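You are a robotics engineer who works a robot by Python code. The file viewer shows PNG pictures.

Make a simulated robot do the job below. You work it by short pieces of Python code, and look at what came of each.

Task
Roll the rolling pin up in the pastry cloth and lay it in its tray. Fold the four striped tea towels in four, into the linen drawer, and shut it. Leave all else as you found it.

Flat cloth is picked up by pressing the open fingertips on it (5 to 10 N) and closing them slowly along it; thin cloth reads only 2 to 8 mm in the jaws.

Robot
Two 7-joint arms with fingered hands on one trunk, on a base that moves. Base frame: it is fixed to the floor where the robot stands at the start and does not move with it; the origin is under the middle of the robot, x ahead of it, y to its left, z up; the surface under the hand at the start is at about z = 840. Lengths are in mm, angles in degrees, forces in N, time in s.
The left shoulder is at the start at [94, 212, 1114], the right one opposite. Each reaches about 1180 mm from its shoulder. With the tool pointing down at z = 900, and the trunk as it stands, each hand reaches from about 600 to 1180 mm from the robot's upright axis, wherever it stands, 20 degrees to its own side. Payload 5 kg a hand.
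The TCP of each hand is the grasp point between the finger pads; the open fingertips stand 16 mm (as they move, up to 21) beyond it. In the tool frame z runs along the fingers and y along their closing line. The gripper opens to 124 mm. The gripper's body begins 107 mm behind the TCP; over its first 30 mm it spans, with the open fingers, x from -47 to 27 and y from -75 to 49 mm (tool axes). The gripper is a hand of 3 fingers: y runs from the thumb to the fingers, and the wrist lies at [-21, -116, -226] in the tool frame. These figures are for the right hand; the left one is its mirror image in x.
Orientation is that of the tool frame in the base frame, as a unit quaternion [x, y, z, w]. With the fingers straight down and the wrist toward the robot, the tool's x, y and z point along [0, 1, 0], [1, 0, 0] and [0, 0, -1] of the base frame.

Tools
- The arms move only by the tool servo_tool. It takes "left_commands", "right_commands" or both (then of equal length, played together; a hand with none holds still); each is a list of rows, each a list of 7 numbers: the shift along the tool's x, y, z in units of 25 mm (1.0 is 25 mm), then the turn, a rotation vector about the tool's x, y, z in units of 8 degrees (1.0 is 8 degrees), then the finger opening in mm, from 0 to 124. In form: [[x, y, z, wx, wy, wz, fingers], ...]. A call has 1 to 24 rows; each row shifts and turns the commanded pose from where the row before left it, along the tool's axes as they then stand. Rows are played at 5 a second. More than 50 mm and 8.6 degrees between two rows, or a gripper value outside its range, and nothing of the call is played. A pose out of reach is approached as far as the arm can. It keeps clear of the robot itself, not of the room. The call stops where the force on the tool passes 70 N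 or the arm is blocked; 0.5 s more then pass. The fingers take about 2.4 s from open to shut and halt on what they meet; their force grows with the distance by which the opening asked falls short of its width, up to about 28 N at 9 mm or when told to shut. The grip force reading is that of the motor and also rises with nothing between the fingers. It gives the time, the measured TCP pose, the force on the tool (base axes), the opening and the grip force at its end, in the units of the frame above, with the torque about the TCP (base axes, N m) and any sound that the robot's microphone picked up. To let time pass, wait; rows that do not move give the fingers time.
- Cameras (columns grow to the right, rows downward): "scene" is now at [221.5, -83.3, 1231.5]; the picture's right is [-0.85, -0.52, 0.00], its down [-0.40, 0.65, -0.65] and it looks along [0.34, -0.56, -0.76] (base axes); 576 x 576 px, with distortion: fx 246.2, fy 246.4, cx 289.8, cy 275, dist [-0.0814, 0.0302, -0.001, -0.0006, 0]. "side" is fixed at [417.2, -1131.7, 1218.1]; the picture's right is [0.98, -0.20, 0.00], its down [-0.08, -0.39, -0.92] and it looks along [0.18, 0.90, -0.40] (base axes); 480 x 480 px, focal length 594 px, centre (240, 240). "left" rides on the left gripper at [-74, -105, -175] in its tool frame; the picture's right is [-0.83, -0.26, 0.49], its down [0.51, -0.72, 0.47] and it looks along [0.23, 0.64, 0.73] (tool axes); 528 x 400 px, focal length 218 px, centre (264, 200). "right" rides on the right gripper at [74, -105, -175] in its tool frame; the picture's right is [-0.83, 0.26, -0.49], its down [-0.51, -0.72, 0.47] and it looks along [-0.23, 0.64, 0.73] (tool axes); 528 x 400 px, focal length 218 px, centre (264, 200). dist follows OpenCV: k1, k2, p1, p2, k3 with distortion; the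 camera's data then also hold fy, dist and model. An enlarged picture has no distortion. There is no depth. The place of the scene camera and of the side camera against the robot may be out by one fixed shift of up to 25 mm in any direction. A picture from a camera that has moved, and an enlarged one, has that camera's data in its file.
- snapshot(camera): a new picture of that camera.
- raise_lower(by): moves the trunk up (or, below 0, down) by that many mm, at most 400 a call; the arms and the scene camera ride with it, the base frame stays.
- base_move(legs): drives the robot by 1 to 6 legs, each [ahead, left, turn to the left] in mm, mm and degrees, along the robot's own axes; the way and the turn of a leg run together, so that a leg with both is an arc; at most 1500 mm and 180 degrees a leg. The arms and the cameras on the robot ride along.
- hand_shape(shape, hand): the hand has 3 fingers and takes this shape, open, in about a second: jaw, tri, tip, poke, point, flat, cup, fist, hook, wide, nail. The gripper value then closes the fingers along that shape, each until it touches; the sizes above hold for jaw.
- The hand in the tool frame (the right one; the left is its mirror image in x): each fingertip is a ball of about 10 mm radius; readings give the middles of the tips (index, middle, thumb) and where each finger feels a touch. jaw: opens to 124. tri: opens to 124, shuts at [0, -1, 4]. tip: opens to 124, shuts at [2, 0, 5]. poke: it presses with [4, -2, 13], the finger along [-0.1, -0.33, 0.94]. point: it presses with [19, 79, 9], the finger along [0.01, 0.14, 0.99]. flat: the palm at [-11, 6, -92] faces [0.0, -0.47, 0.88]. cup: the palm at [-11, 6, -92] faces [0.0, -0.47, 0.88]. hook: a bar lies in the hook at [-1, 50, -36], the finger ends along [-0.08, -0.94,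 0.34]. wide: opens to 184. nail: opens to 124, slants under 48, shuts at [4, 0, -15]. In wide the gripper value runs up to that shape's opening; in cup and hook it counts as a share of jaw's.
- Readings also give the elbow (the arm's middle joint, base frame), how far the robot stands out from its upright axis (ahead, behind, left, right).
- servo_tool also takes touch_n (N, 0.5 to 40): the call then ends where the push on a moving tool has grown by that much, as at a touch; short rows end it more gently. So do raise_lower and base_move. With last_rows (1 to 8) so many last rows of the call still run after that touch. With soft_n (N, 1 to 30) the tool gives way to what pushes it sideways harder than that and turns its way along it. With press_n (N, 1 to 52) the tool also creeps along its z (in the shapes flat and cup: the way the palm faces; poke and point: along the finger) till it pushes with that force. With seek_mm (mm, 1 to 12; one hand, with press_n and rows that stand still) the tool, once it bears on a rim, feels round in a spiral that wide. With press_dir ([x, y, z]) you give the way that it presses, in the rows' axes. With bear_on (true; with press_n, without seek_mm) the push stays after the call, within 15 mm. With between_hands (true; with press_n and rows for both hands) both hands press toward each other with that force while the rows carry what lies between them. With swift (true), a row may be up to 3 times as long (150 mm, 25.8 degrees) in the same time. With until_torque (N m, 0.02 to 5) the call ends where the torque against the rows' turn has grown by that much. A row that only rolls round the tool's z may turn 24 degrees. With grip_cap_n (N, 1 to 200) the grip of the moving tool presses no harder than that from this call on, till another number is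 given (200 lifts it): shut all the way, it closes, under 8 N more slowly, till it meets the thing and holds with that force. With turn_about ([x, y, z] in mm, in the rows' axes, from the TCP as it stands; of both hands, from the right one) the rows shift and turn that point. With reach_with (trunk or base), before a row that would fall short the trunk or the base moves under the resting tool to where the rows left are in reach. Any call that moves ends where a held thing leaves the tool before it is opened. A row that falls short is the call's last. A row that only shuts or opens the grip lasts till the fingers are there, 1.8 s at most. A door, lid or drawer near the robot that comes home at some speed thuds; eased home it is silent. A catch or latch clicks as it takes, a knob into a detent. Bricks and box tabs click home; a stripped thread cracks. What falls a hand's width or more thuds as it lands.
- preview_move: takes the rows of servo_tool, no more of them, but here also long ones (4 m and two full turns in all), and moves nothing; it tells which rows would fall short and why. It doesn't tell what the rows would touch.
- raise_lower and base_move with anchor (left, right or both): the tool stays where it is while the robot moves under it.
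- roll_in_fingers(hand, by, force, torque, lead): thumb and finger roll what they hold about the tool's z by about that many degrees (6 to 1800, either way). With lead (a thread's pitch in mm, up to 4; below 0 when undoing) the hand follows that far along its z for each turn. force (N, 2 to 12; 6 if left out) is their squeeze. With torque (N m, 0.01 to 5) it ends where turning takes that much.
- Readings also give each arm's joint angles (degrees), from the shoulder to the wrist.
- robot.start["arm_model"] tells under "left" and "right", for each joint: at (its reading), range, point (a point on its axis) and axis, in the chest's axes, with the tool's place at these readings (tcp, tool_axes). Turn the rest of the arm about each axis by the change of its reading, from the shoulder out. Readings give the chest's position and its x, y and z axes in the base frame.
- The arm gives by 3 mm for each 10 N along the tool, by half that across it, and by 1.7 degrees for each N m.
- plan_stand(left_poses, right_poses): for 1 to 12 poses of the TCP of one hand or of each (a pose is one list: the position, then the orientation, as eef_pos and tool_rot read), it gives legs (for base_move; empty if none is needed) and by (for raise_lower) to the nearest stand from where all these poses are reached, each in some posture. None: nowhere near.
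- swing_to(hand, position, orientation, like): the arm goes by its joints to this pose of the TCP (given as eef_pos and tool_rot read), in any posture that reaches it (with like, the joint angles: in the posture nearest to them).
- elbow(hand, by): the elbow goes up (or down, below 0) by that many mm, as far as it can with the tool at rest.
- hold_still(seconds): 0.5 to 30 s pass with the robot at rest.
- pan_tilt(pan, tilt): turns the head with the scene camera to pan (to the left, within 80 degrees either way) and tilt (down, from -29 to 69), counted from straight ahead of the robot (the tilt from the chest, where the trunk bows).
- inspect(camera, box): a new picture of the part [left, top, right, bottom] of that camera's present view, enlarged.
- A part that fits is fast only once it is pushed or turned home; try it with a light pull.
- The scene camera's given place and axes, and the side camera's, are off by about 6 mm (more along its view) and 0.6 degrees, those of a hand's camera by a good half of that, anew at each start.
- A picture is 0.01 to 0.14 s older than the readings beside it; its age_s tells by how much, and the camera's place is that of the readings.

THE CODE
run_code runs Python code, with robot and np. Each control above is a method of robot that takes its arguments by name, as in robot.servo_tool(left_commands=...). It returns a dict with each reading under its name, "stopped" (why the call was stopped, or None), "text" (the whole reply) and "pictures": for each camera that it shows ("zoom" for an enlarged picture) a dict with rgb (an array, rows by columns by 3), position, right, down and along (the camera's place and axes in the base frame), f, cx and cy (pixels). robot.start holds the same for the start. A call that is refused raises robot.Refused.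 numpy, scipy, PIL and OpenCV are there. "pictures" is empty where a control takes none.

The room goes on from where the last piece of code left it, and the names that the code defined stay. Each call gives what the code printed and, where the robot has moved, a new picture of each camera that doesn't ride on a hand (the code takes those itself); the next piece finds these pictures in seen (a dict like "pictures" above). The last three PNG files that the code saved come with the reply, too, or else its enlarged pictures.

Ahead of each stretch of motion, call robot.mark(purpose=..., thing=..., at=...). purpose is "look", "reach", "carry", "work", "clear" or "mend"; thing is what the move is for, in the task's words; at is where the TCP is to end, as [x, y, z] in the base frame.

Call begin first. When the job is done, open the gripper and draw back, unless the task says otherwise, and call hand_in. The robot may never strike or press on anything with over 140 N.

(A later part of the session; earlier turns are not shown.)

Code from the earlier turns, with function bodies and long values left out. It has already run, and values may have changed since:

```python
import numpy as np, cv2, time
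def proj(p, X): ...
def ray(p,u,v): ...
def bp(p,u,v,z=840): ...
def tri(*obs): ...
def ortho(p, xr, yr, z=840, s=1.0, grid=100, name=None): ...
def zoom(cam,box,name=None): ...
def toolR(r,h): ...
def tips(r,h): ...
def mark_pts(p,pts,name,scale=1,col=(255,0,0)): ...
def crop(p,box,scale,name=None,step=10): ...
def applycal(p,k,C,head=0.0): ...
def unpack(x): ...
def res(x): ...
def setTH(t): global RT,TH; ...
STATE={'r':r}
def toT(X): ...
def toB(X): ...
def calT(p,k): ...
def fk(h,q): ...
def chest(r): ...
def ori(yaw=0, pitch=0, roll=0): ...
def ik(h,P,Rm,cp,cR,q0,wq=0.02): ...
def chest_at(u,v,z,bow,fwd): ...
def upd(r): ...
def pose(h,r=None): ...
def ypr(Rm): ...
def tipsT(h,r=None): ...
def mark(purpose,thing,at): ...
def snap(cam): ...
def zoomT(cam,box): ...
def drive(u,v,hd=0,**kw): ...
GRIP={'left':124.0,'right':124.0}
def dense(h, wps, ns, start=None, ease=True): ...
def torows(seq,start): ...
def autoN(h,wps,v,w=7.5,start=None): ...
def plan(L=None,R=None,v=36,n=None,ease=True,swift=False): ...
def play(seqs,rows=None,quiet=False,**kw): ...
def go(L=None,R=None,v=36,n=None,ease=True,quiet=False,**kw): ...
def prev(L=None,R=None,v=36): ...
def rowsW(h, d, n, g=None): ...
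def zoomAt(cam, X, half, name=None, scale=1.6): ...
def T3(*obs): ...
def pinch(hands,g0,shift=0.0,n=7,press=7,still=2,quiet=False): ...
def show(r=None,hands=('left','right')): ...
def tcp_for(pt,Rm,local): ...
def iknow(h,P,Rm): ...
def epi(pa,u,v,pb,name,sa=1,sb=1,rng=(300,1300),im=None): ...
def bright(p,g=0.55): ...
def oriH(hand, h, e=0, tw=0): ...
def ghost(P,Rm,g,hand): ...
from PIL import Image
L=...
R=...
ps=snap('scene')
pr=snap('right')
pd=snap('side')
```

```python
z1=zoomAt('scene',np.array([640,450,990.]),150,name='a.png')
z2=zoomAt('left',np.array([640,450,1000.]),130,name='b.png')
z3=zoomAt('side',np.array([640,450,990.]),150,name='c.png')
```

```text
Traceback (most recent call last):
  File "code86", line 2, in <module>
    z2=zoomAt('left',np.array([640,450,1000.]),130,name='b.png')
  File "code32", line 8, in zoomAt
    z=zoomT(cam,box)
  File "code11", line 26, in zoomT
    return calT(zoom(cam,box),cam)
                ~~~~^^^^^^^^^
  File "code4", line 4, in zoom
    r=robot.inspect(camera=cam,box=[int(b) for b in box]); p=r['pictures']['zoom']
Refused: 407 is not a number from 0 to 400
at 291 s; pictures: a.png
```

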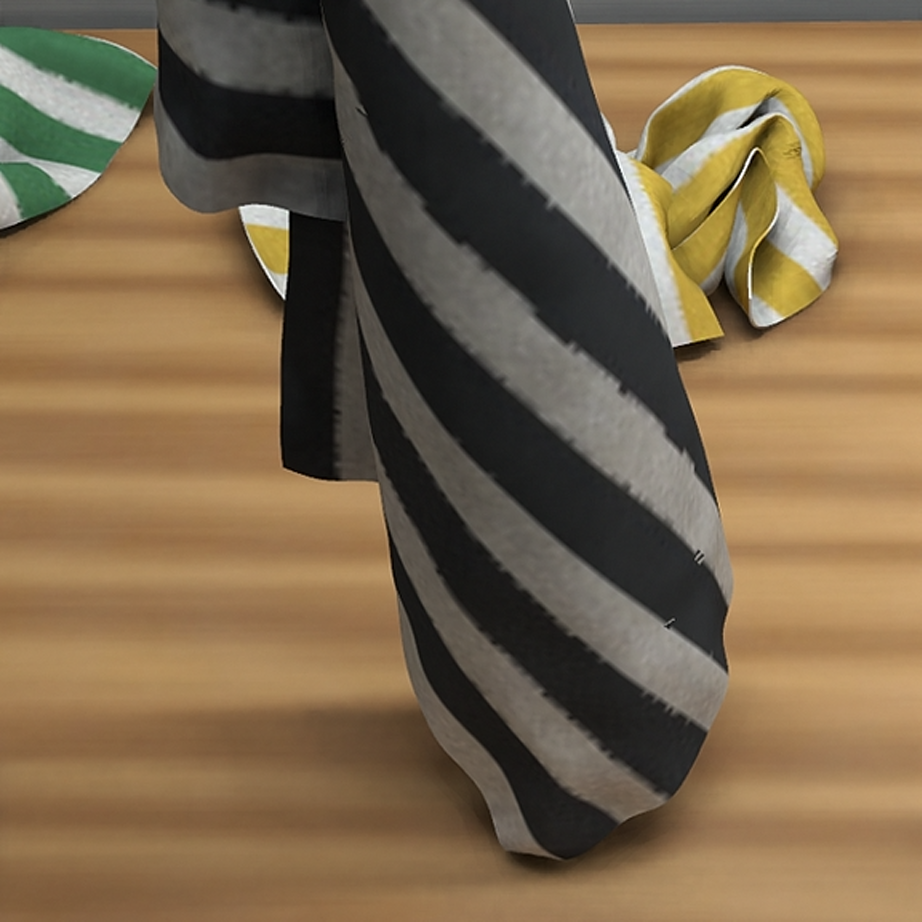

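```python
pl=snap('left'); Image.fromarray(pl['rgb']).resize((1056,800)).save('a.png')
z3=zoomAt('side',np.array([640,450,990.]),150,name='c.png')
z4=zoomAt('right',np.array([640,450,970.]),110,name='b.png')
```

```text
at 291 s; pictures: a.png, c.png, b.png
```

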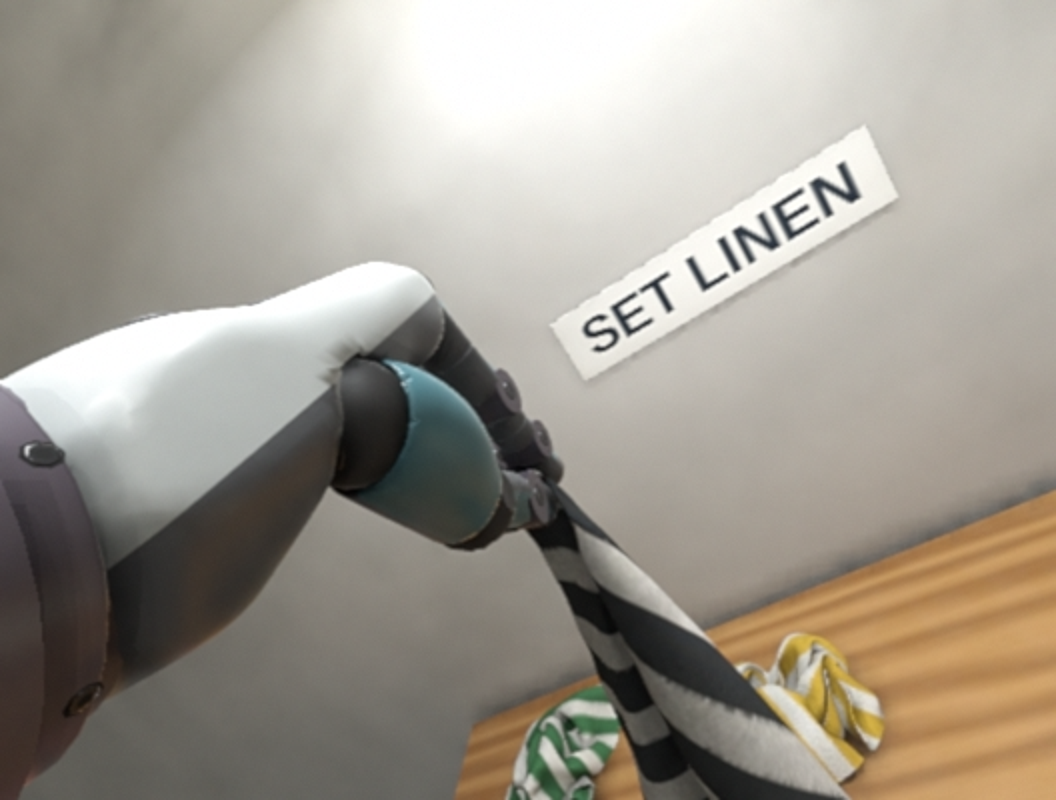

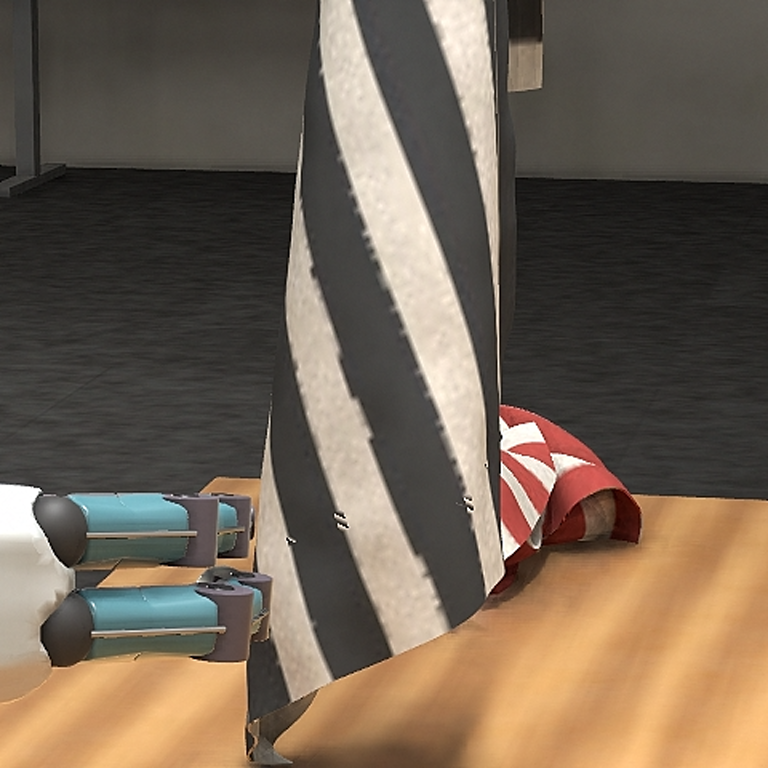

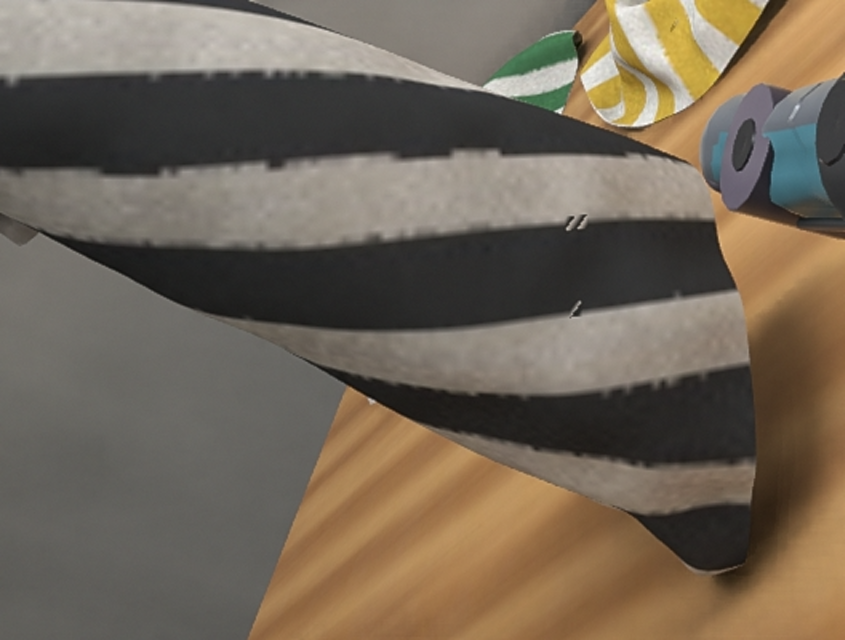

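```python
print([ (j['range']) for j in robot.start['arm_model']['left']['joints']] if 'joints' in robot.start['arm_model']['left'] else robot.start['arm_model']['left'])
for h,e in [(-20,-50),(0,-50),(10,-45),(20,-40),(30,-35),(40,-30)]:
    for P in [(680,400,1435),(700,480,1435)]:
        print(h,e,end=' '); iknow('left',np.array(P,float),oriH('left',h,e))
for h in [-20,0,20,40]:
    print(h,end=' '); iknow('right',np.array([640,430,985.]),oriH('right',h,-5))
```

```text
{'at': [97.73, 1.58, -28.97, 91.6, 14.74, -113.31, 31.86], 'range': [[-66.0, 170.0], [-23.0, 147.0], [-147.0, 147.0], [2.0, 144.0], [-164.0, 164.0], [-115.0, 115.0], [-172.0, 172.0]], 'point': [[20.0, 127.9, 0.0], [20.0, 211.7, 0.0], [162.2, 215.7, 19.3], [490.1, 207.5, 95.5], [506.9, 139.6, 223.4], [467.3, -6.0, 483.1], [519.5, -6.0, 465.9]], 'axis': [[0.0, -1.0, 0.0], [-0.1346, 0.0, 0.9909], [-0.9905, -0.0276, -0.1345], [0.0891, -0.8746, -0.4767], [0.132, 0.4847, -0.8647], [-0.165, -0.8494, -0.5013], [-0.9499, -0.0001, 0.3126]], 'slides': [False, False, False, False, False, False, False], 'tcp': [691.0, -27.3, 363.9], 'tool_axes': [[-0.0001, 1.0, 0.0], [0.8213, 0.0, 0.5704], [0.5704, 0.0, -0.8213]]}
-20 -50 left [ 680.  400. 1435.] q [ 111.   33.  -73.  108.   49. -115.  140.] err 0.0 elbow [ 370.  746. 1445.] wrist [ 489.  346. 1594.]
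-20 -50 left [ 700.  480. 1435.] q [ 102.   38.  -61.  107.   41. -115.  128.] err 0.0 elbow [ 354.  784. 1383.] wrist [ 509.  426. 1594.]
0 -50 left [ 680.  400. 1435.] q [  71.  -23.   -7.  101.  -65. -115.   71.] err 14.5 elbow [ 356.  322. 1173.] wrist [ 518.  288. 1583.]
0 -50 left [ 700.  480. 1435.] q [ 126.   34.  -93.  101.   60. -115.  156.] err 0.0 elbow [ 338.  754. 1531.] wrist [ 539.  364. 1594.]
10 -45 left [ 680.  400. 1435.] q [  70.  -23.  -10.   98.  -71. -115.   81.] err 13.1 elbow [ 353.  321. 1167.] wrist [ 527.  260. 1570.]
10 -45 left [ 700.  480. 1435.] q [  72.  -17.   -6.   99.  -66. -115.   78.] err 0.0 elbow [ 375.  367. 1173.] wrist [ 548.  336. 1579.]
20 -40 left [ 680.  400. 1435.] q [  70.  -23.  -12.   95.  -77. -115.   90.] err 14.8 elbow [ 350.  319. 1163.] wrist [ 542.  234. 1553.]
20 -40 left [ 700.  480. 1435.] q [  72.  -17.   -8.   96.  -72. -115.   88.] err 0.0 elbow [ 372.  365. 1169.] wrist [ 564.  307. 1564.]
30 -35 left [ 680.  400. 1435.] q [  69.  -23.  -14.   91.  -84. -115.   99.] err 20.1 elbow [ 348.  319. 1161.] wrist [ 563.  211. 1533.]
30 -35 left [ 700.  480. 1435.] q [  72.  -18.   -9.   91.  -80. -115.   97.] err 0.0 elbow [ 370.  358. 1169.] wrist [ 587.  281. 1547.]
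40 -30 left [ 680.  400. 1435.] q [  69.  -23.  -14.   86.  -91. -115.  107.] err 29.2 elbow [ 348.  318. 1160.] wrist [ 588.  194. 1511.]
40 -30 left [ 700.  480. 1435.] q [  72.  -20.   -9.   86.  -88. -115.  106.] err 0.0 elbow [ 367.  346. 1174.] wrist [ 617.  259. 1529.]
-20 right [640. 430. 985.] q [ 35. -23. -41.  63.  92. 103.  -8.] err 0.0 elbow [158. 299. 978.] wrist [467. 616. 983.]
0 right [640. 430. 985.] q [ 32. -10. -51.  81. -76. -91. 166.] err 0.0 elbow [143. 198. 932.] wrist [413. 546. 983.]
20 right [640. 430. 985.] q [ 21.  -6. -42.  94. -75. -63. 157.] err 0.0 elbow [ 68. 166. 901.] wrist [388. 461. 983.]
40 right [640. 430. 985.] q [  7. -23. -15. 101. -47. -17. 109.] err 0.1 elbow [-38. 286. 924.] wrist [392. 373. 983.]
at 291 s; pictures: none, as the robot has not moved
```

```python
for yaw,p in [(-120,35),(-135,30),(-150,30),(-150,40),(-165,30)]:
    for P in [(560,400,1425),(620,400,1425),(620,300,1425)]:
        print(yaw,p,end=' '); iknow('left',np.array(P,float),ori(yaw,p))
for h in [90,105,120,135]:
    print(h,end=' '); iknow('right',np.array([600,350,985.]),oriH('right',h,-5))
```

```text
-120 35 left [ 560.  400. 1425.] q [  78.   15.  -11.   79.  119. -115.  -40.] err 0.0 elbow [ 400.  630. 1212.] wrist [ 690.  583. 1543.]
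-120 35 left [ 620.  400. 1425.] q [  85.   16.  -18.   65.  120. -115.  -50.] err 0.0 elbow [ 412.  638. 1263.] wrist [ 750.  583. 1543.]
-120 35 left [ 620.  300. 1425.] q [  83.    4.  -11.   66.  107. -115.  -47.] err 0.0 elbow [ 424.  544. 1249.] wrist [ 750.  483. 1543.]
-135 30 left [ 560.  400. 1425.] q [  90.   24.  -39.   71.  139. -115.  -57.] err 0.0 elbow [ 401.  691. 1304.] wrist [ 726.  536. 1562.]
-135 30 left [ 620.  400. 1425.] q [ 103.   25.  -63.   55.  149. -115.  -74.] err 0.1 elbow [ 405.  688. 1394.] wrist [ 786.  536. 1562.]
-135 30 left [ 620.  300. 1425.] q [  97.   13.  -44.   53.  133. -115.  -65.] err 0.1 elbow [ 431.  596. 1350.] wrist [ 786.  436. 1562.]
-150 30 left [ 560.  400. 1425.] q [ 112.   30.  -83.   66.  164. -115.  -84.] err 11.1 elbow [ 384.  719. 1445.] wrist [ 745.  491. 1562.]
-150 30 left [ 620.  400. 1425.] q [ 114.   26.  -89.   57.  164. -115.  -90.] err 40.7 elbow [ 392.  694. 1463.] wrist [ 778.  499. 1561.]
-150 30 left [ 620.  300. 1425.] q [ 113.   16.  -87.   49.  164. -115.  -88.] err 22.9 elbow [ 418.  610. 1462.] wrist [ 794.  397. 1561.]
-150 40 left [ 560.  400. 1425.] q [ 101.   29.  -67.   65.  164. -115.  -74.] err 19.9 elbow [ 395.  713. 1372.] wrist [ 756.  504. 1522.]
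-150 40 left [ 620.  400. 1425.] q [ 104.   26.  -73.   57.  164. -115.  -79.] err 51.1 elbow [ 402.  694. 1396.] wrist [ 787.  514. 1521.]
-150 40 left [ 620.  300. 1425.] q [ 106.   16.  -74.   49.  164. -115.  -80.] err 30.9 elbow [ 426.  612. 1407.] wrist [ 805.  411. 1521.]
-165 30 left [ 560.  400. 1425.] q [ 116.   30.  -89.   71.  164. -115.  -94.] err 64.9 elbow [ 379.  719. 1470.] wrist [ 720.  452. 1563.]
-165 30 left [ 620.  400. 1425.] q [ 119.   26.  -97.   63.  164. -115. -102.] err 92.4 elbow [ 384.  694. 1493.] wrist [ 753.  460. 1565.]
-165 30 left [ 620.  300. 1425.] q [ 116.   17.  -91.   56.  164. -115.  -97.] err 75.8 elbow [ 413.  618. 1478.] wrist [ 766.  365. 1563.]
90 right [600. 350. 985.] q [ 21.  14. -17. 100.  80. -38.  27.] err 0.0 elbow [ 70. -13. 907.] wrist [484. 123. 983.]
105 right [600. 350. 985.] q [ 27.  10. -12.  90.  90. -58.  16.] err 0.0 elbow [118.  14. 916.] wrist [547. 101. 983.]
120 right [600. 350. 985.] q [ 34.   8. -11.  79.  94. -75.   9.] err 0.0 elbow [177.  32. 939.] wrist [613.  96. 983.]
135 right [600. 350. 985.] q [ 43.   5. -11.  65.  96. -91.   3.] err 0.0 elbow [238.  55. 974.] wrist [678. 108. 983.]
at 291 s; pictures: none, as the robot has not moved
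```

```python
L=[(np.array([640,440,1428.]),ori(-35,40),0),(np.array([615,420,1430.]),ori(-85,37),0),(np.array([595,410,1430.]),ori(-128,33),0)]
R=[(np.array([600,235,980.]),oriH('right',80,-5),36),(np.array([630,240,985.]),oriH('right',100,-5),36),(np.array([660,255,988.]),oriH('right',118,-5),36)]
print(prev(L=L,R=R))
mark('mend','black tea towel, second corner',[595,410,1430])
r=go(L=L,R=R,n=[6,7,7])
r=upd(robot.hold_still(seconds=1.5))
ps=snap('scene'); pr=snap('right'); pd=snap('side')
Image.fromarray(ps['rgb']).resize((1152,1152)).save('a.png')
Image.fromarray(pr['rgb']).resize((1056,800)).save('b.png')
Image.fromarray(pd['rgb']).resize((960,960)).save('c.png')
```

```text
every row is in reach
None
t 296.2 stopped None base [-63.54 300.32] -0.2 chest [ -61.02  301.77 1366.2 ]
  left [ 594.38  410.11 1430.7 ] ypr [-127.89   33.01   -0.4 ] gap 0.1 gf 14.9 F [-0.68 -0.19  0.2 ] Mtool [-1. -1.  1.] elb [ 399.91  692.75 1308.6 ] q [  90   25  -38   65  137 -113  -57]
  right [658.69 254.85 986.5 ] ypr [27.73  0.02 85.47] gap 34.5 gf 0.0 F [ 0.67 -0.03  0.5 ] Mtool [3. 1. 4.] elb [ 226.06  -84.13 1006.2 ] q [ 44  24 -28  68 119 -67   0]
at 298 s; pictures: scene, side, a.png, b.png, c.png
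```

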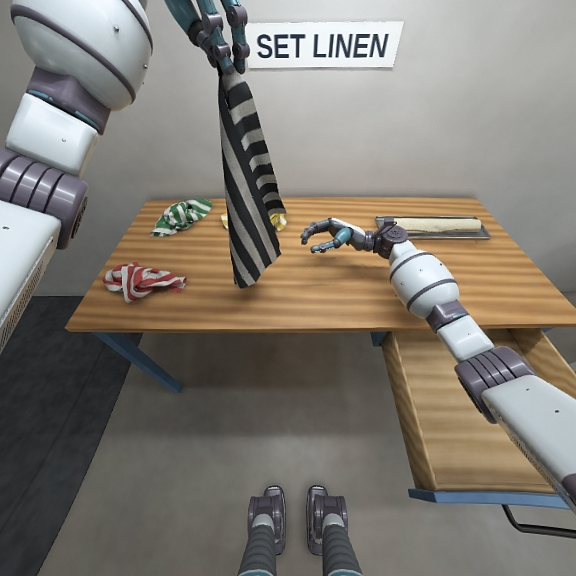

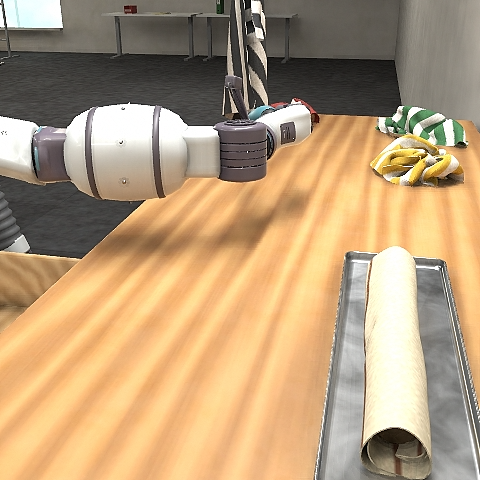

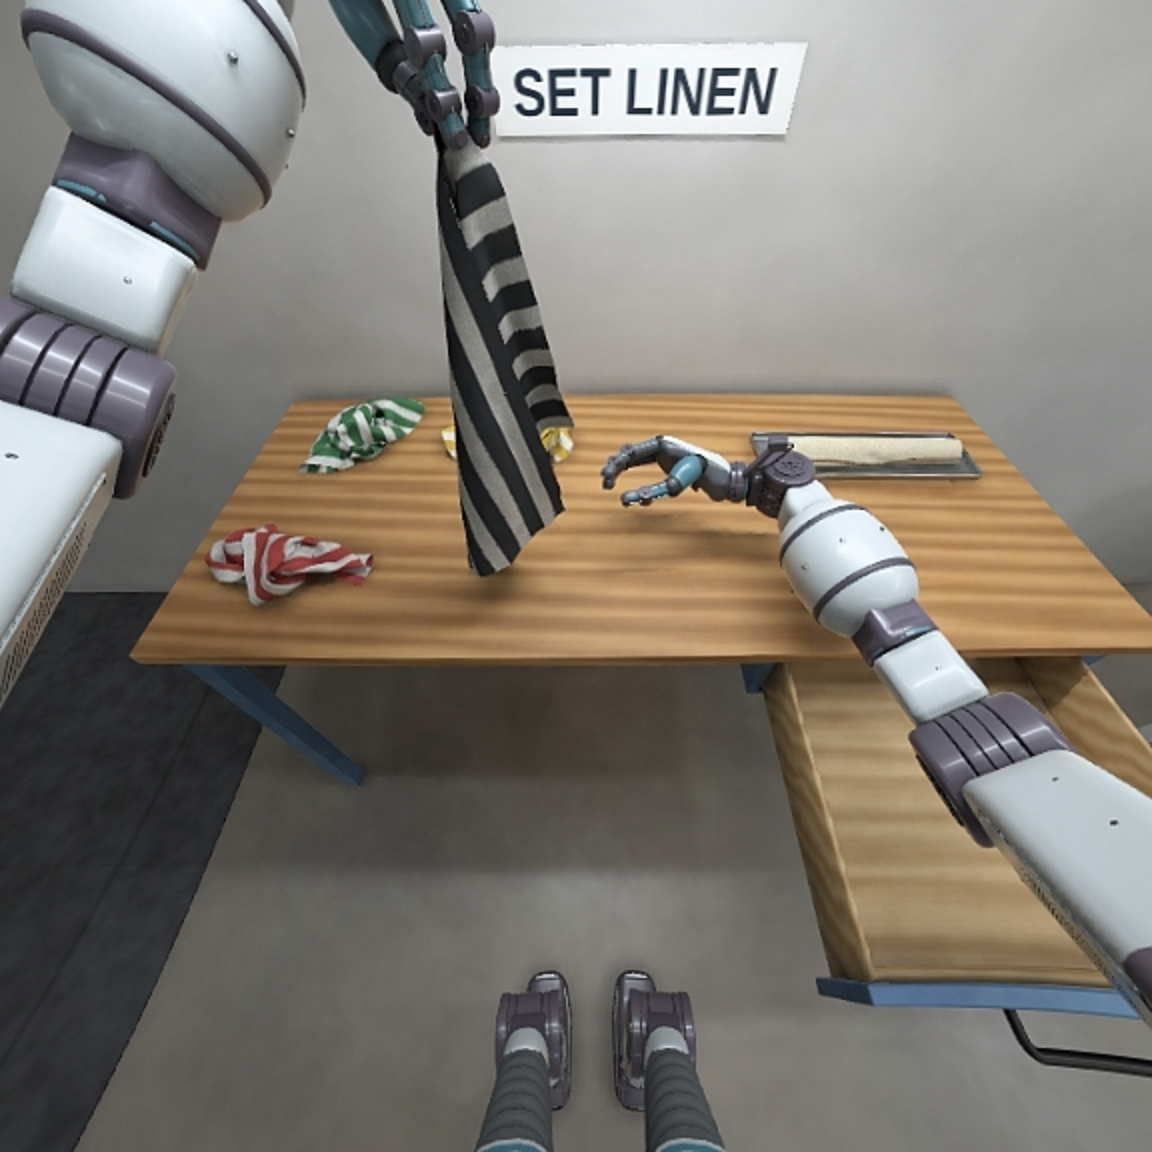

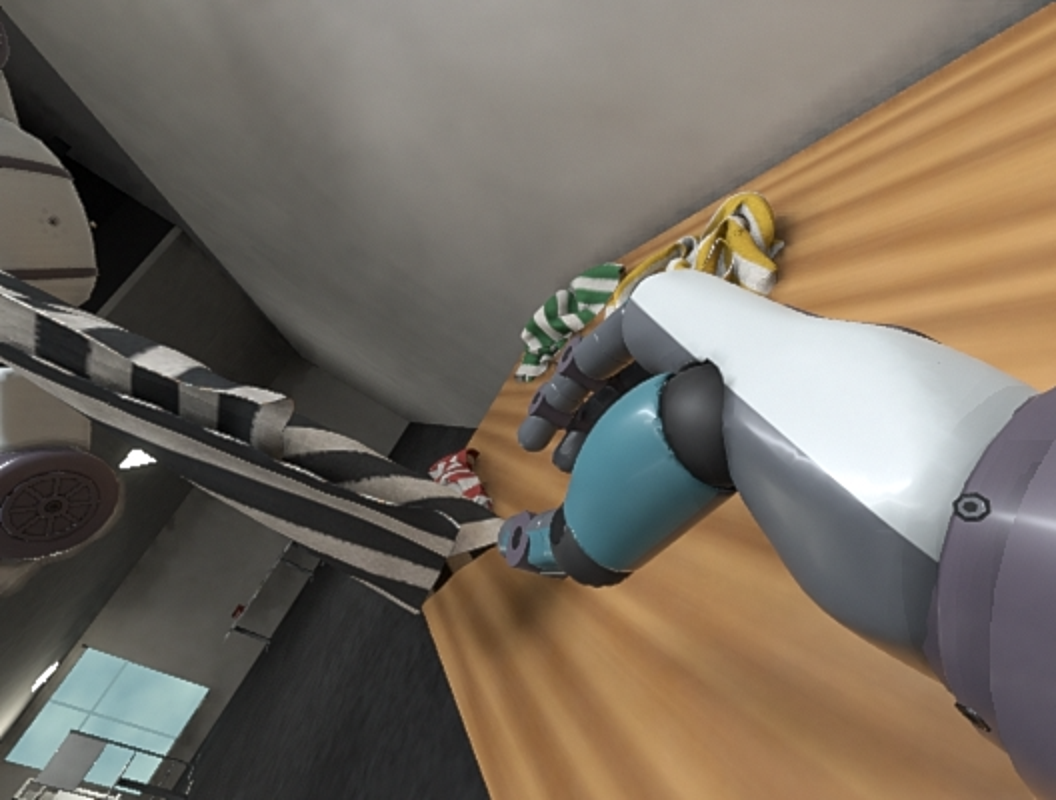

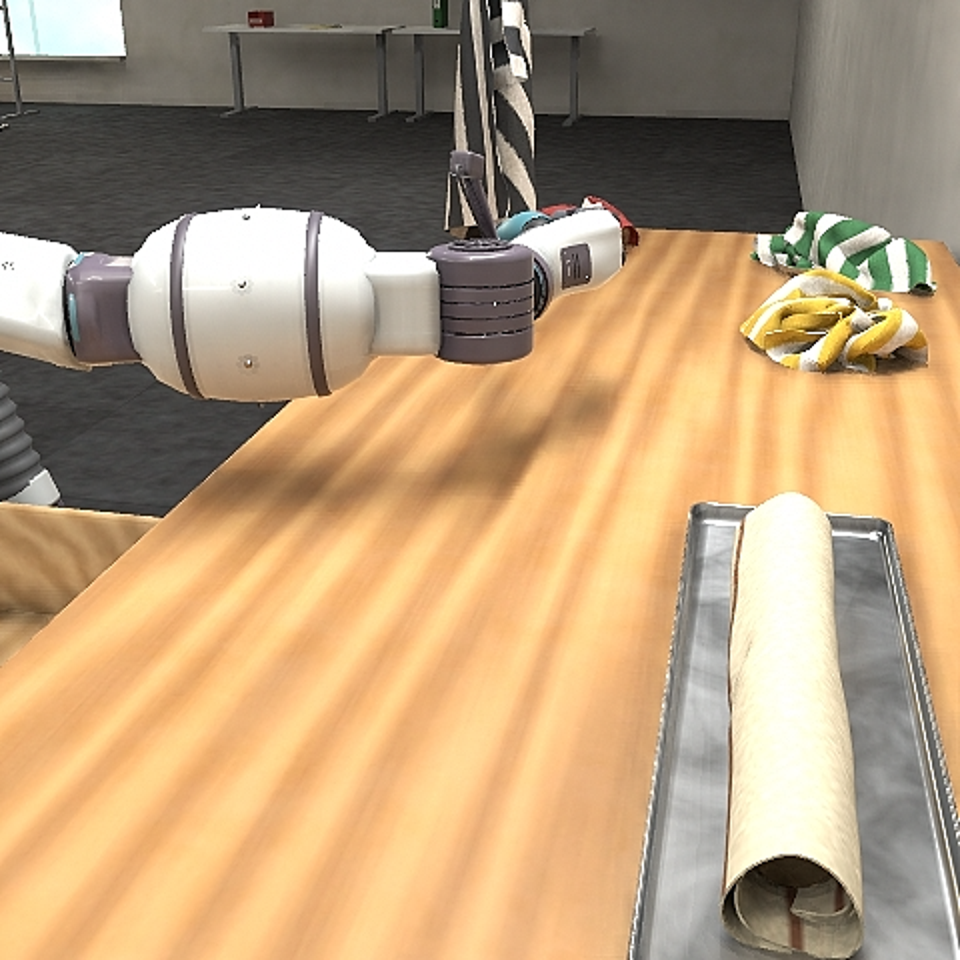

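```python
X=np.array([590,350,985.])
z1=zoomAt('scene',X,80,name='a.png')
z2=zoomAt('right',X,70,name='b.png')
Image.fromarray(bright(z2,0.6)['rgb'] if isinstance(bright(z2,0.6),dict) else bright(z2,0.6)).resize((int(z2['rgb'].shape[1]*1.6),int(z2['rgb'].shape[0]*1.6))).save('b.png')
```

```text
at 302 s; pictures: a.png, b.png
```

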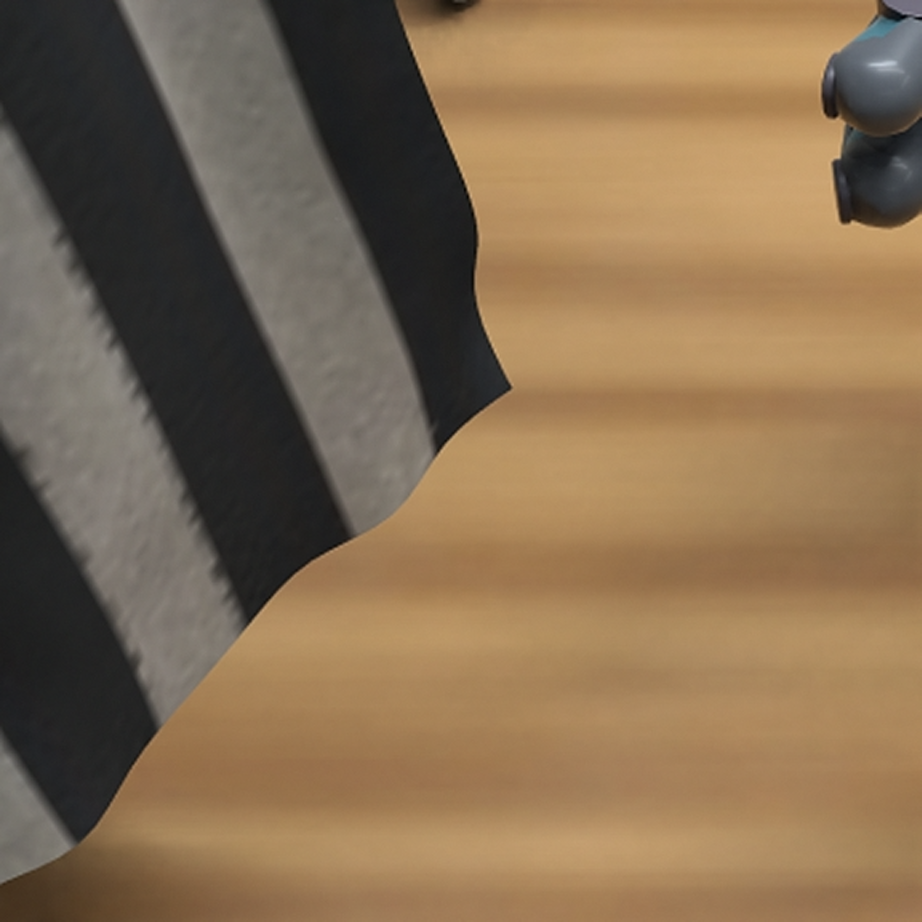

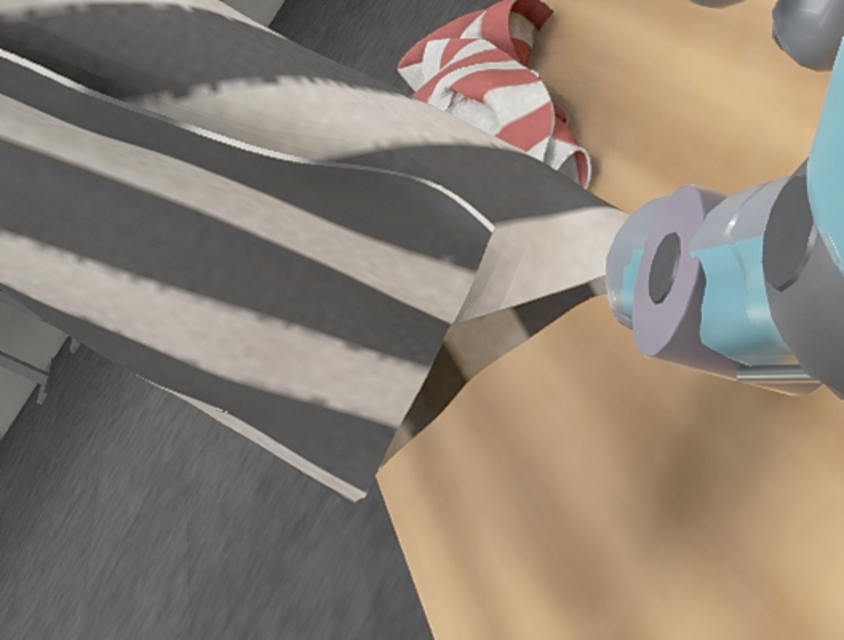

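```python
for a,b in [((512,388),(494,231)),((437,455),(476,272)),((354,537),(450,325)),((246,624),(428,368)),((160,727),(398,428))]:
    print(T3((z1,1.6,*a),(z2,1.6,*b)))
print(T3((z1,1.6,477,240),(z2,1.6,405,176)))
```

```text
(array([614.09, 343.44, 983.08]), array([0.8, 0.8]))
(array([603.12, 356.91, 977.47]), array([0.9, 0.9]))
(array([588.26, 371.45, 971.89]), array([0.8, 0.8]))
(array([573.91, 390.39, 965.03]), array([0.8, 0.8]))
(array([555.06, 404.78, 959.25]), array([0.7, 0.7]))
(array([ 618.1 ,  347.5 , 1009.27]), array([3.9, 3.9]))
at 302 s; pictures: none, as the robot has not moved
```

```python
R=[(np.array([640,310,1005.]),oriH('right',127,-11),36),(np.array([605,357,998.]),oriH('right',127,-12),36)]
print(prev(R=R))
mark('mend','black tea towel, second corner',[605,357,998])
r=go(R=R,n=[3,4])
X=np.array([603,360,997.])
z1=zoomAt('scene',X,80,name='a.png')
z2=zoomAt('right',X,70,name='b.png')
print(tipsT('right'))
```

```text
every row is in reach
None
t 305.8 stopped None base [-63.58 300.41] -0.2 chest [ -60.73  302.12 1365.6 ]
  right [605.37 356.66 997.3 ] ypr [37.29  0.07 77.74] gap 34.5 gf 0.0 F [0.14 0.17 0.7 ] Mtool [ 0. -1.  1.] elb [ 244.04  -65.5  1009.8 ] q [ 46  22 -36  76 112 -65   4]
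[[ 621.98  378.58 1004.43]
 [ 625.58  374.23  980.38]
 [ 580.14  342.42  996.61]]
at 307 s; pictures: scene, side, a.png, b.png
```

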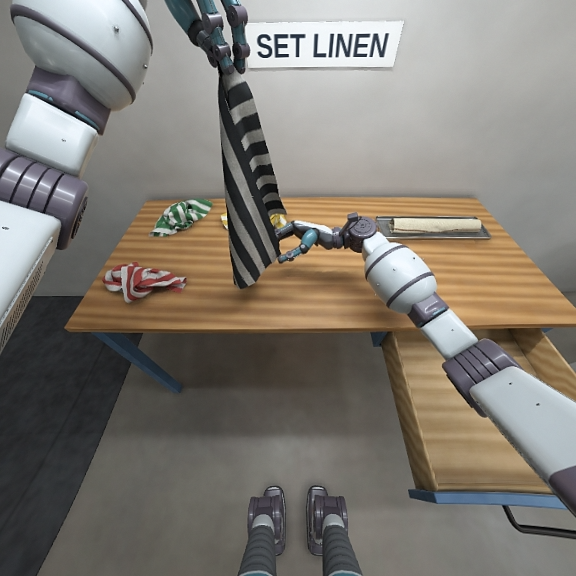

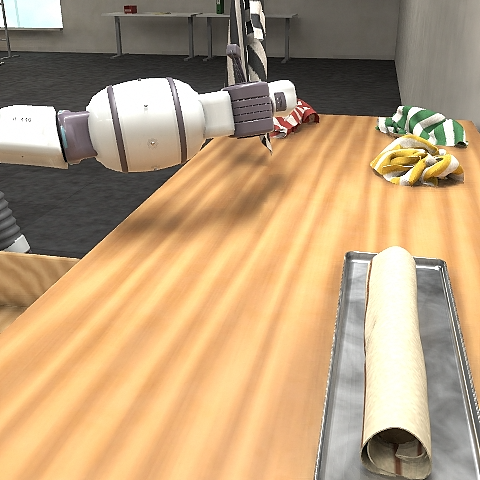

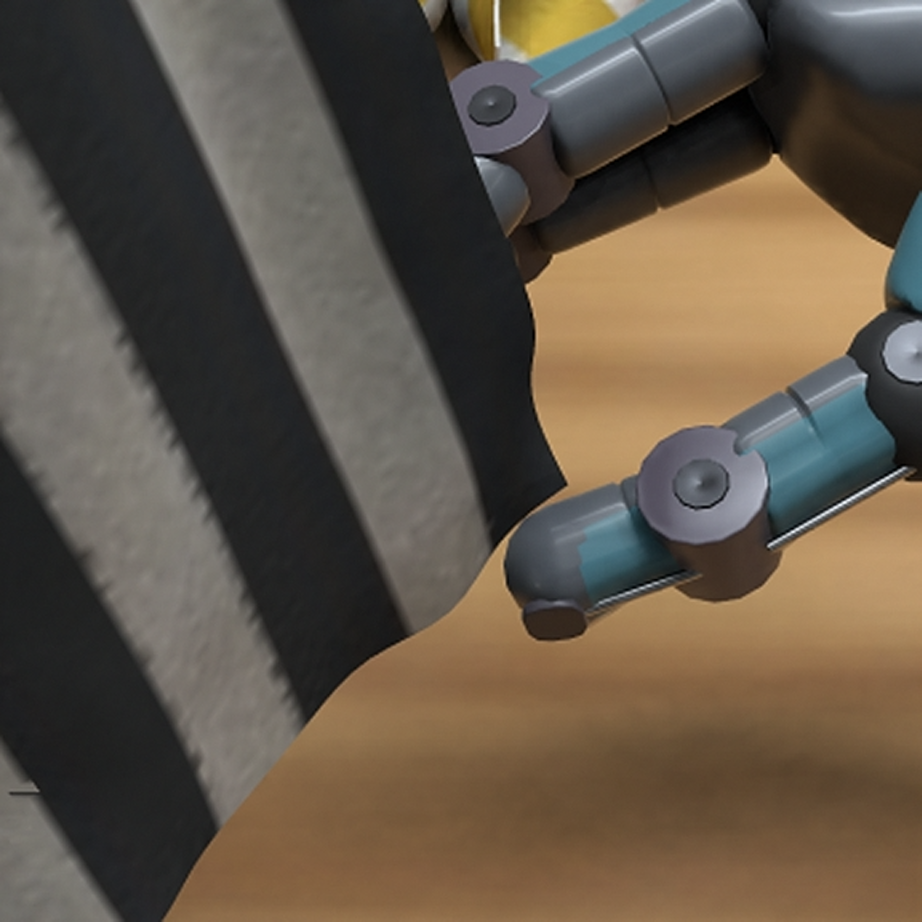

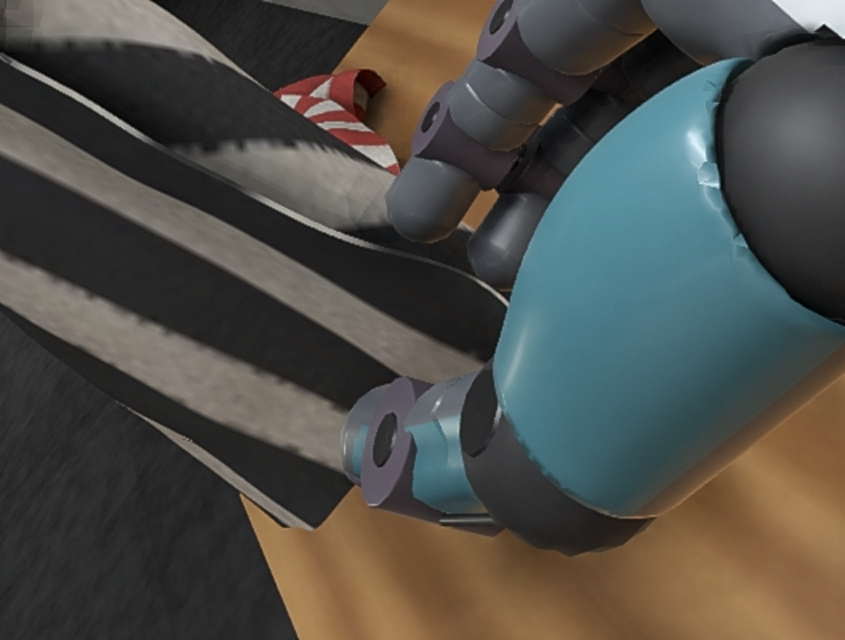

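```python
mark('mend','black tea towel, second corner',[605,357,998])
r=upd(robot.servo_tool(right_commands=[[0,0,0,0,0,0,g] for g in (26,16,8,0,0,0)],grip_cap_n=15)); GRIP['right']=0.0
show(hands=('right',))
z2=zoomAt('right',np.array([603,360,997.]),70,name='b.png')
from scipy.spatial.transform import Rotation as Rot, Slerp
def slerpM(A,B,t): return Slerp([0,1],Rot.from_matrix([A,B]))(t).as_matrix()
RL0=ori(-128,33); RR0=oriH('right',127,-12)
def spread_wp(c0,c1,th_list,half_list,ts,RLs,RRs):
    L=[];R=[]
    for th,hl,t,RL,RR in zip(th_list,half_list,ts,RLs,RRs):
        c=c0+(c1-c0)*t; d=np.array([0,np.sin(np.radians(th)),np.cos(np.radians(th))])*hl
        L.append((c+d,RL,0)); R.append((c-d,RR,0))
    return L,R
ts=[0.33,0.67,1.0]
L,R=spread_wp(np.array([600,383,1225.]),np.array([520,350,1205.]),[33,64,90],[190,192,208],ts,[ori(-85,31),ori(-42,28),ori(0,25)],[slerpM(RR0,ori(0,25),t) for t in ts])
print(prev(L=L,R=R))
if STATE['r']['right_gripper_force']>10:
    mark('mend','black tea towel',[520,350,1205])
    r=go(L=L,R=R,n=[7,7,7])
    ps=snap('scene'); Image.fromarray(ps['rgb']).resize((1152,1152)).save('a.png')
```

```text
t 310.4 stopped None base [-63.58 300.41] -0.2 chest [ -60.65  301.93 1365.6 ]
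  right [605.72 356.38 997.5 ] ypr [37.29  0.07 77.74] gap 0.0 gf 15.2 F [-0.38  0.6  -0.6 ] Mtool [0. 1. 2.] elb [ 244.04  -65.5  1009.8 ] q [ 46  22 -35  76 112 -66   4]
    left_mean force [0.06, -0.01, -0.37]
    right_mean force [-0.02, 0.0, 0.05]
every row is in reach
None
t 315.6 stopped None base [-63.54 300.32] -0.2 chest [ -60.87  301.94 1365.7 ]
  left [ 520.94  557.59 1204.4 ] ypr [-0.19 25.27 -0.27] gap 0.1 gf 15.3 F [-0.26  0.1  -0.3 ] Mtool [-7. -3. -0.] elb [ 112.07  953.74 1239.6 ] q [ 54  69 -38 142  30 -76  64]
  right [ 519.5  144.6 1206.8] ypr [ 0.32 24.98 -0.19] gap 0.0 gf 15.4 F [-0.6  -0.38  0.5 ] Mtool [ 3.  3. -3.] elb [ 220.86 -261.26 1166.7 ] q [ 60  50 -44 143  22 -94  62]
at 316 s; pictures: scene, side, b.png, a.png
```

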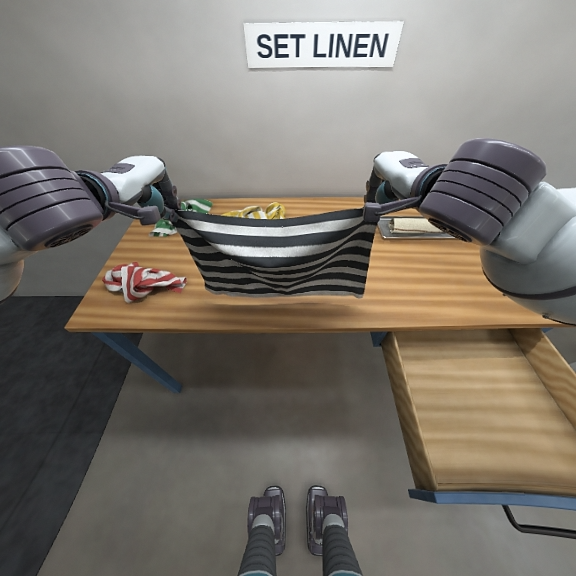

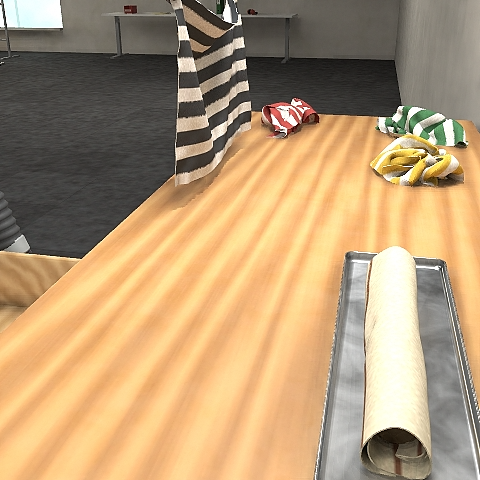

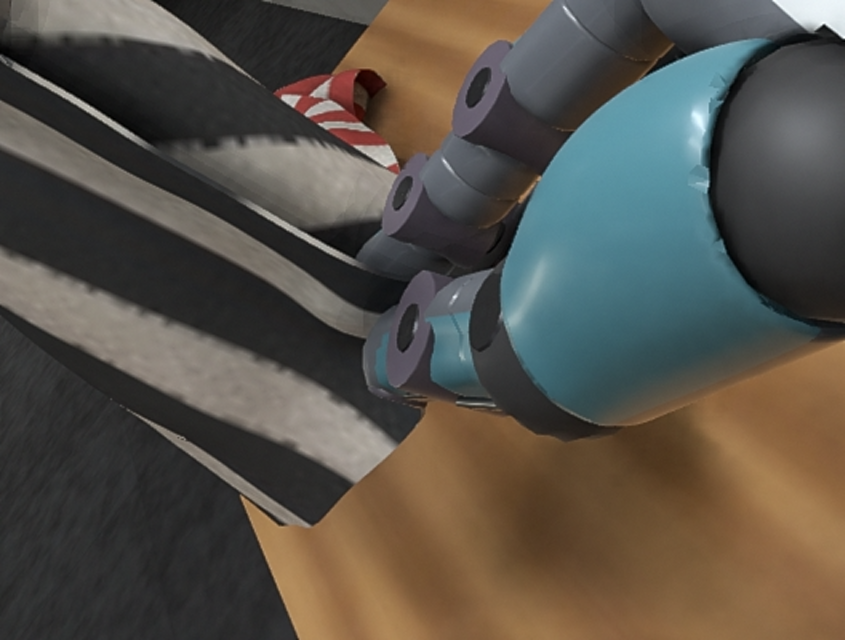

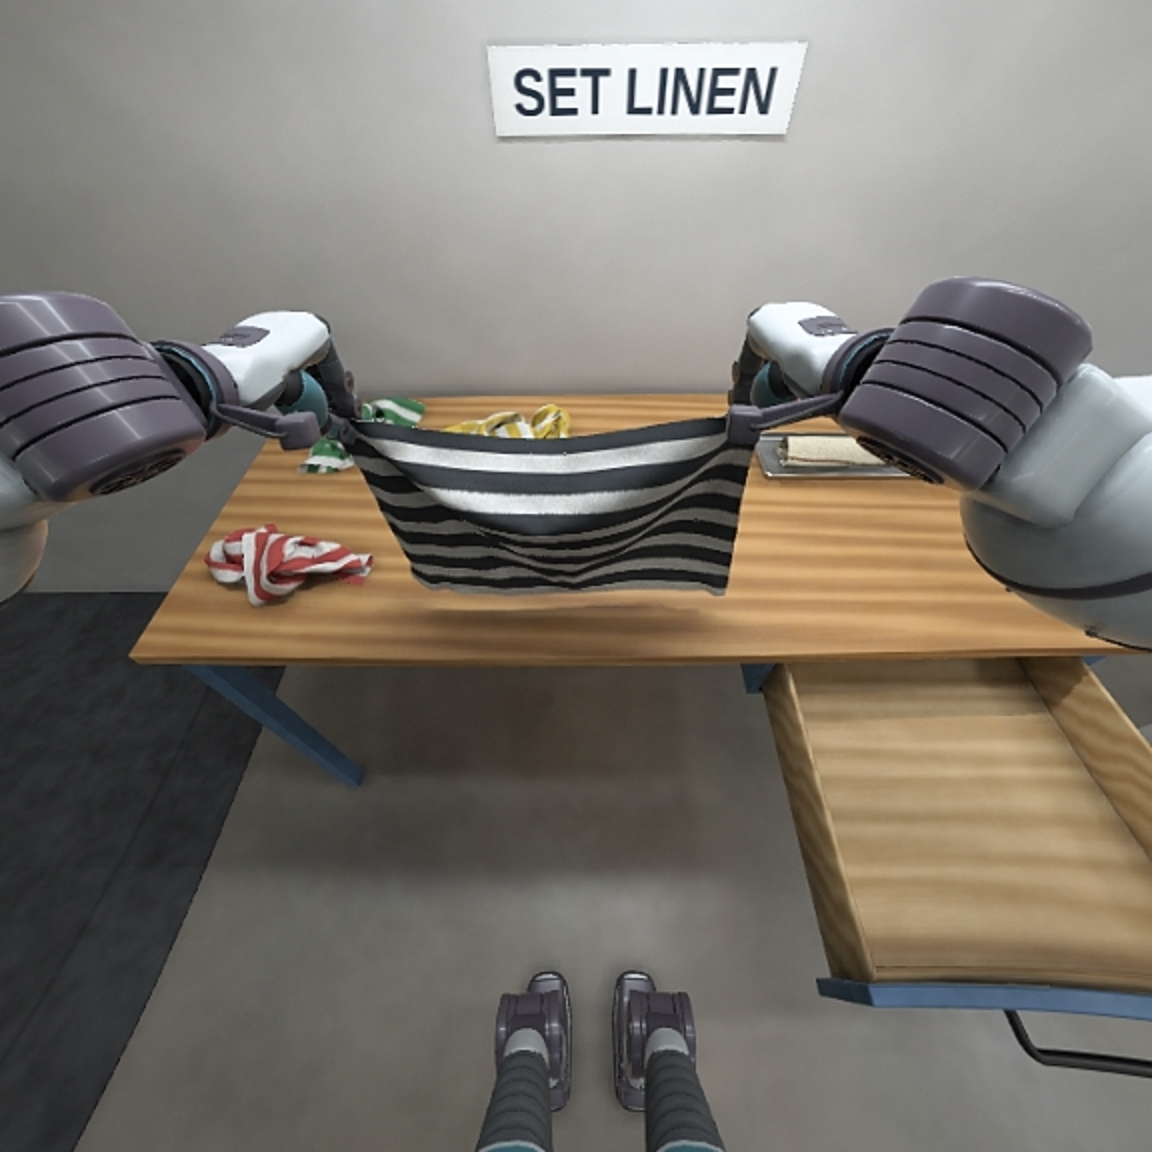

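```python
z1=zoomAt('scene',np.array([525,350,1020.]),290,name='a.png')
z3=zoomAt('side',np.array([525,250,1020.]),200,name='c.png')
```

```text
at 320 s; pictures: a.png, c.png
```

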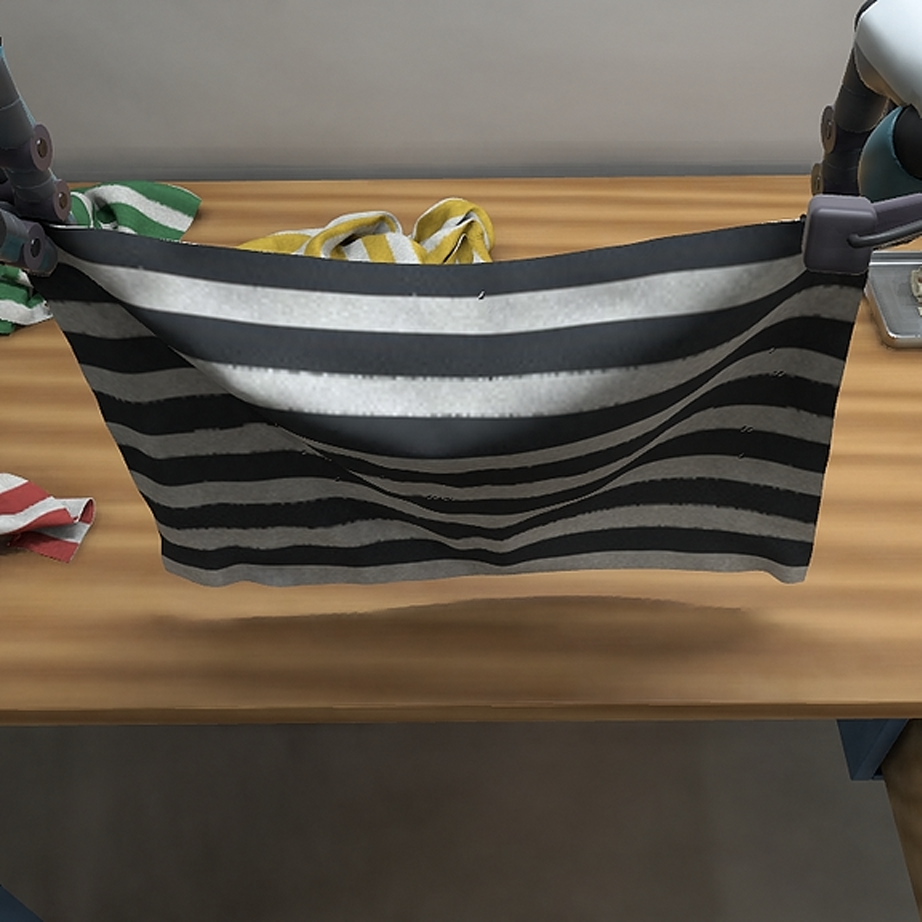

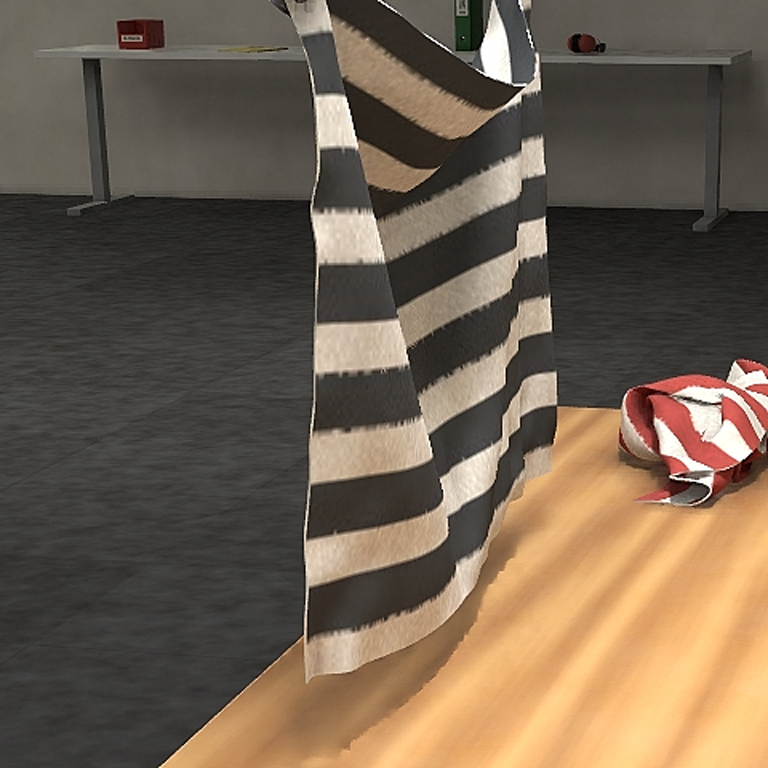

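```python
print(T3((z1,1.6,805,581),(z3,1.6,307,683)))
print(T3((z1,1.6,165,571),(z3,1.6,552,473)))
def both(path,vc,half,g=0):
    L=[(np.array([u,vc+half,z],float),ori(0,p),g) for u,z,p in path]
    R=[(np.array([u,vc-half,z],float),ori(0,p),g) for u,z,p in path]
    return L,R
path=[(555,1180,22),(610,1158,18),(678,1110,13),(748,1040,8),(803,975,5)]
L,R=both(path,350,212)
print(prev(L=L,R=R))
```

```text
(array([524.61,  98.98, 884.16]), array([0.5, 0.5]))
(array([541.48, 588.97, 878.17]), array([0.6, 0.6]))
every row is in reach
None
at 323 s; pictures: scene, side
```

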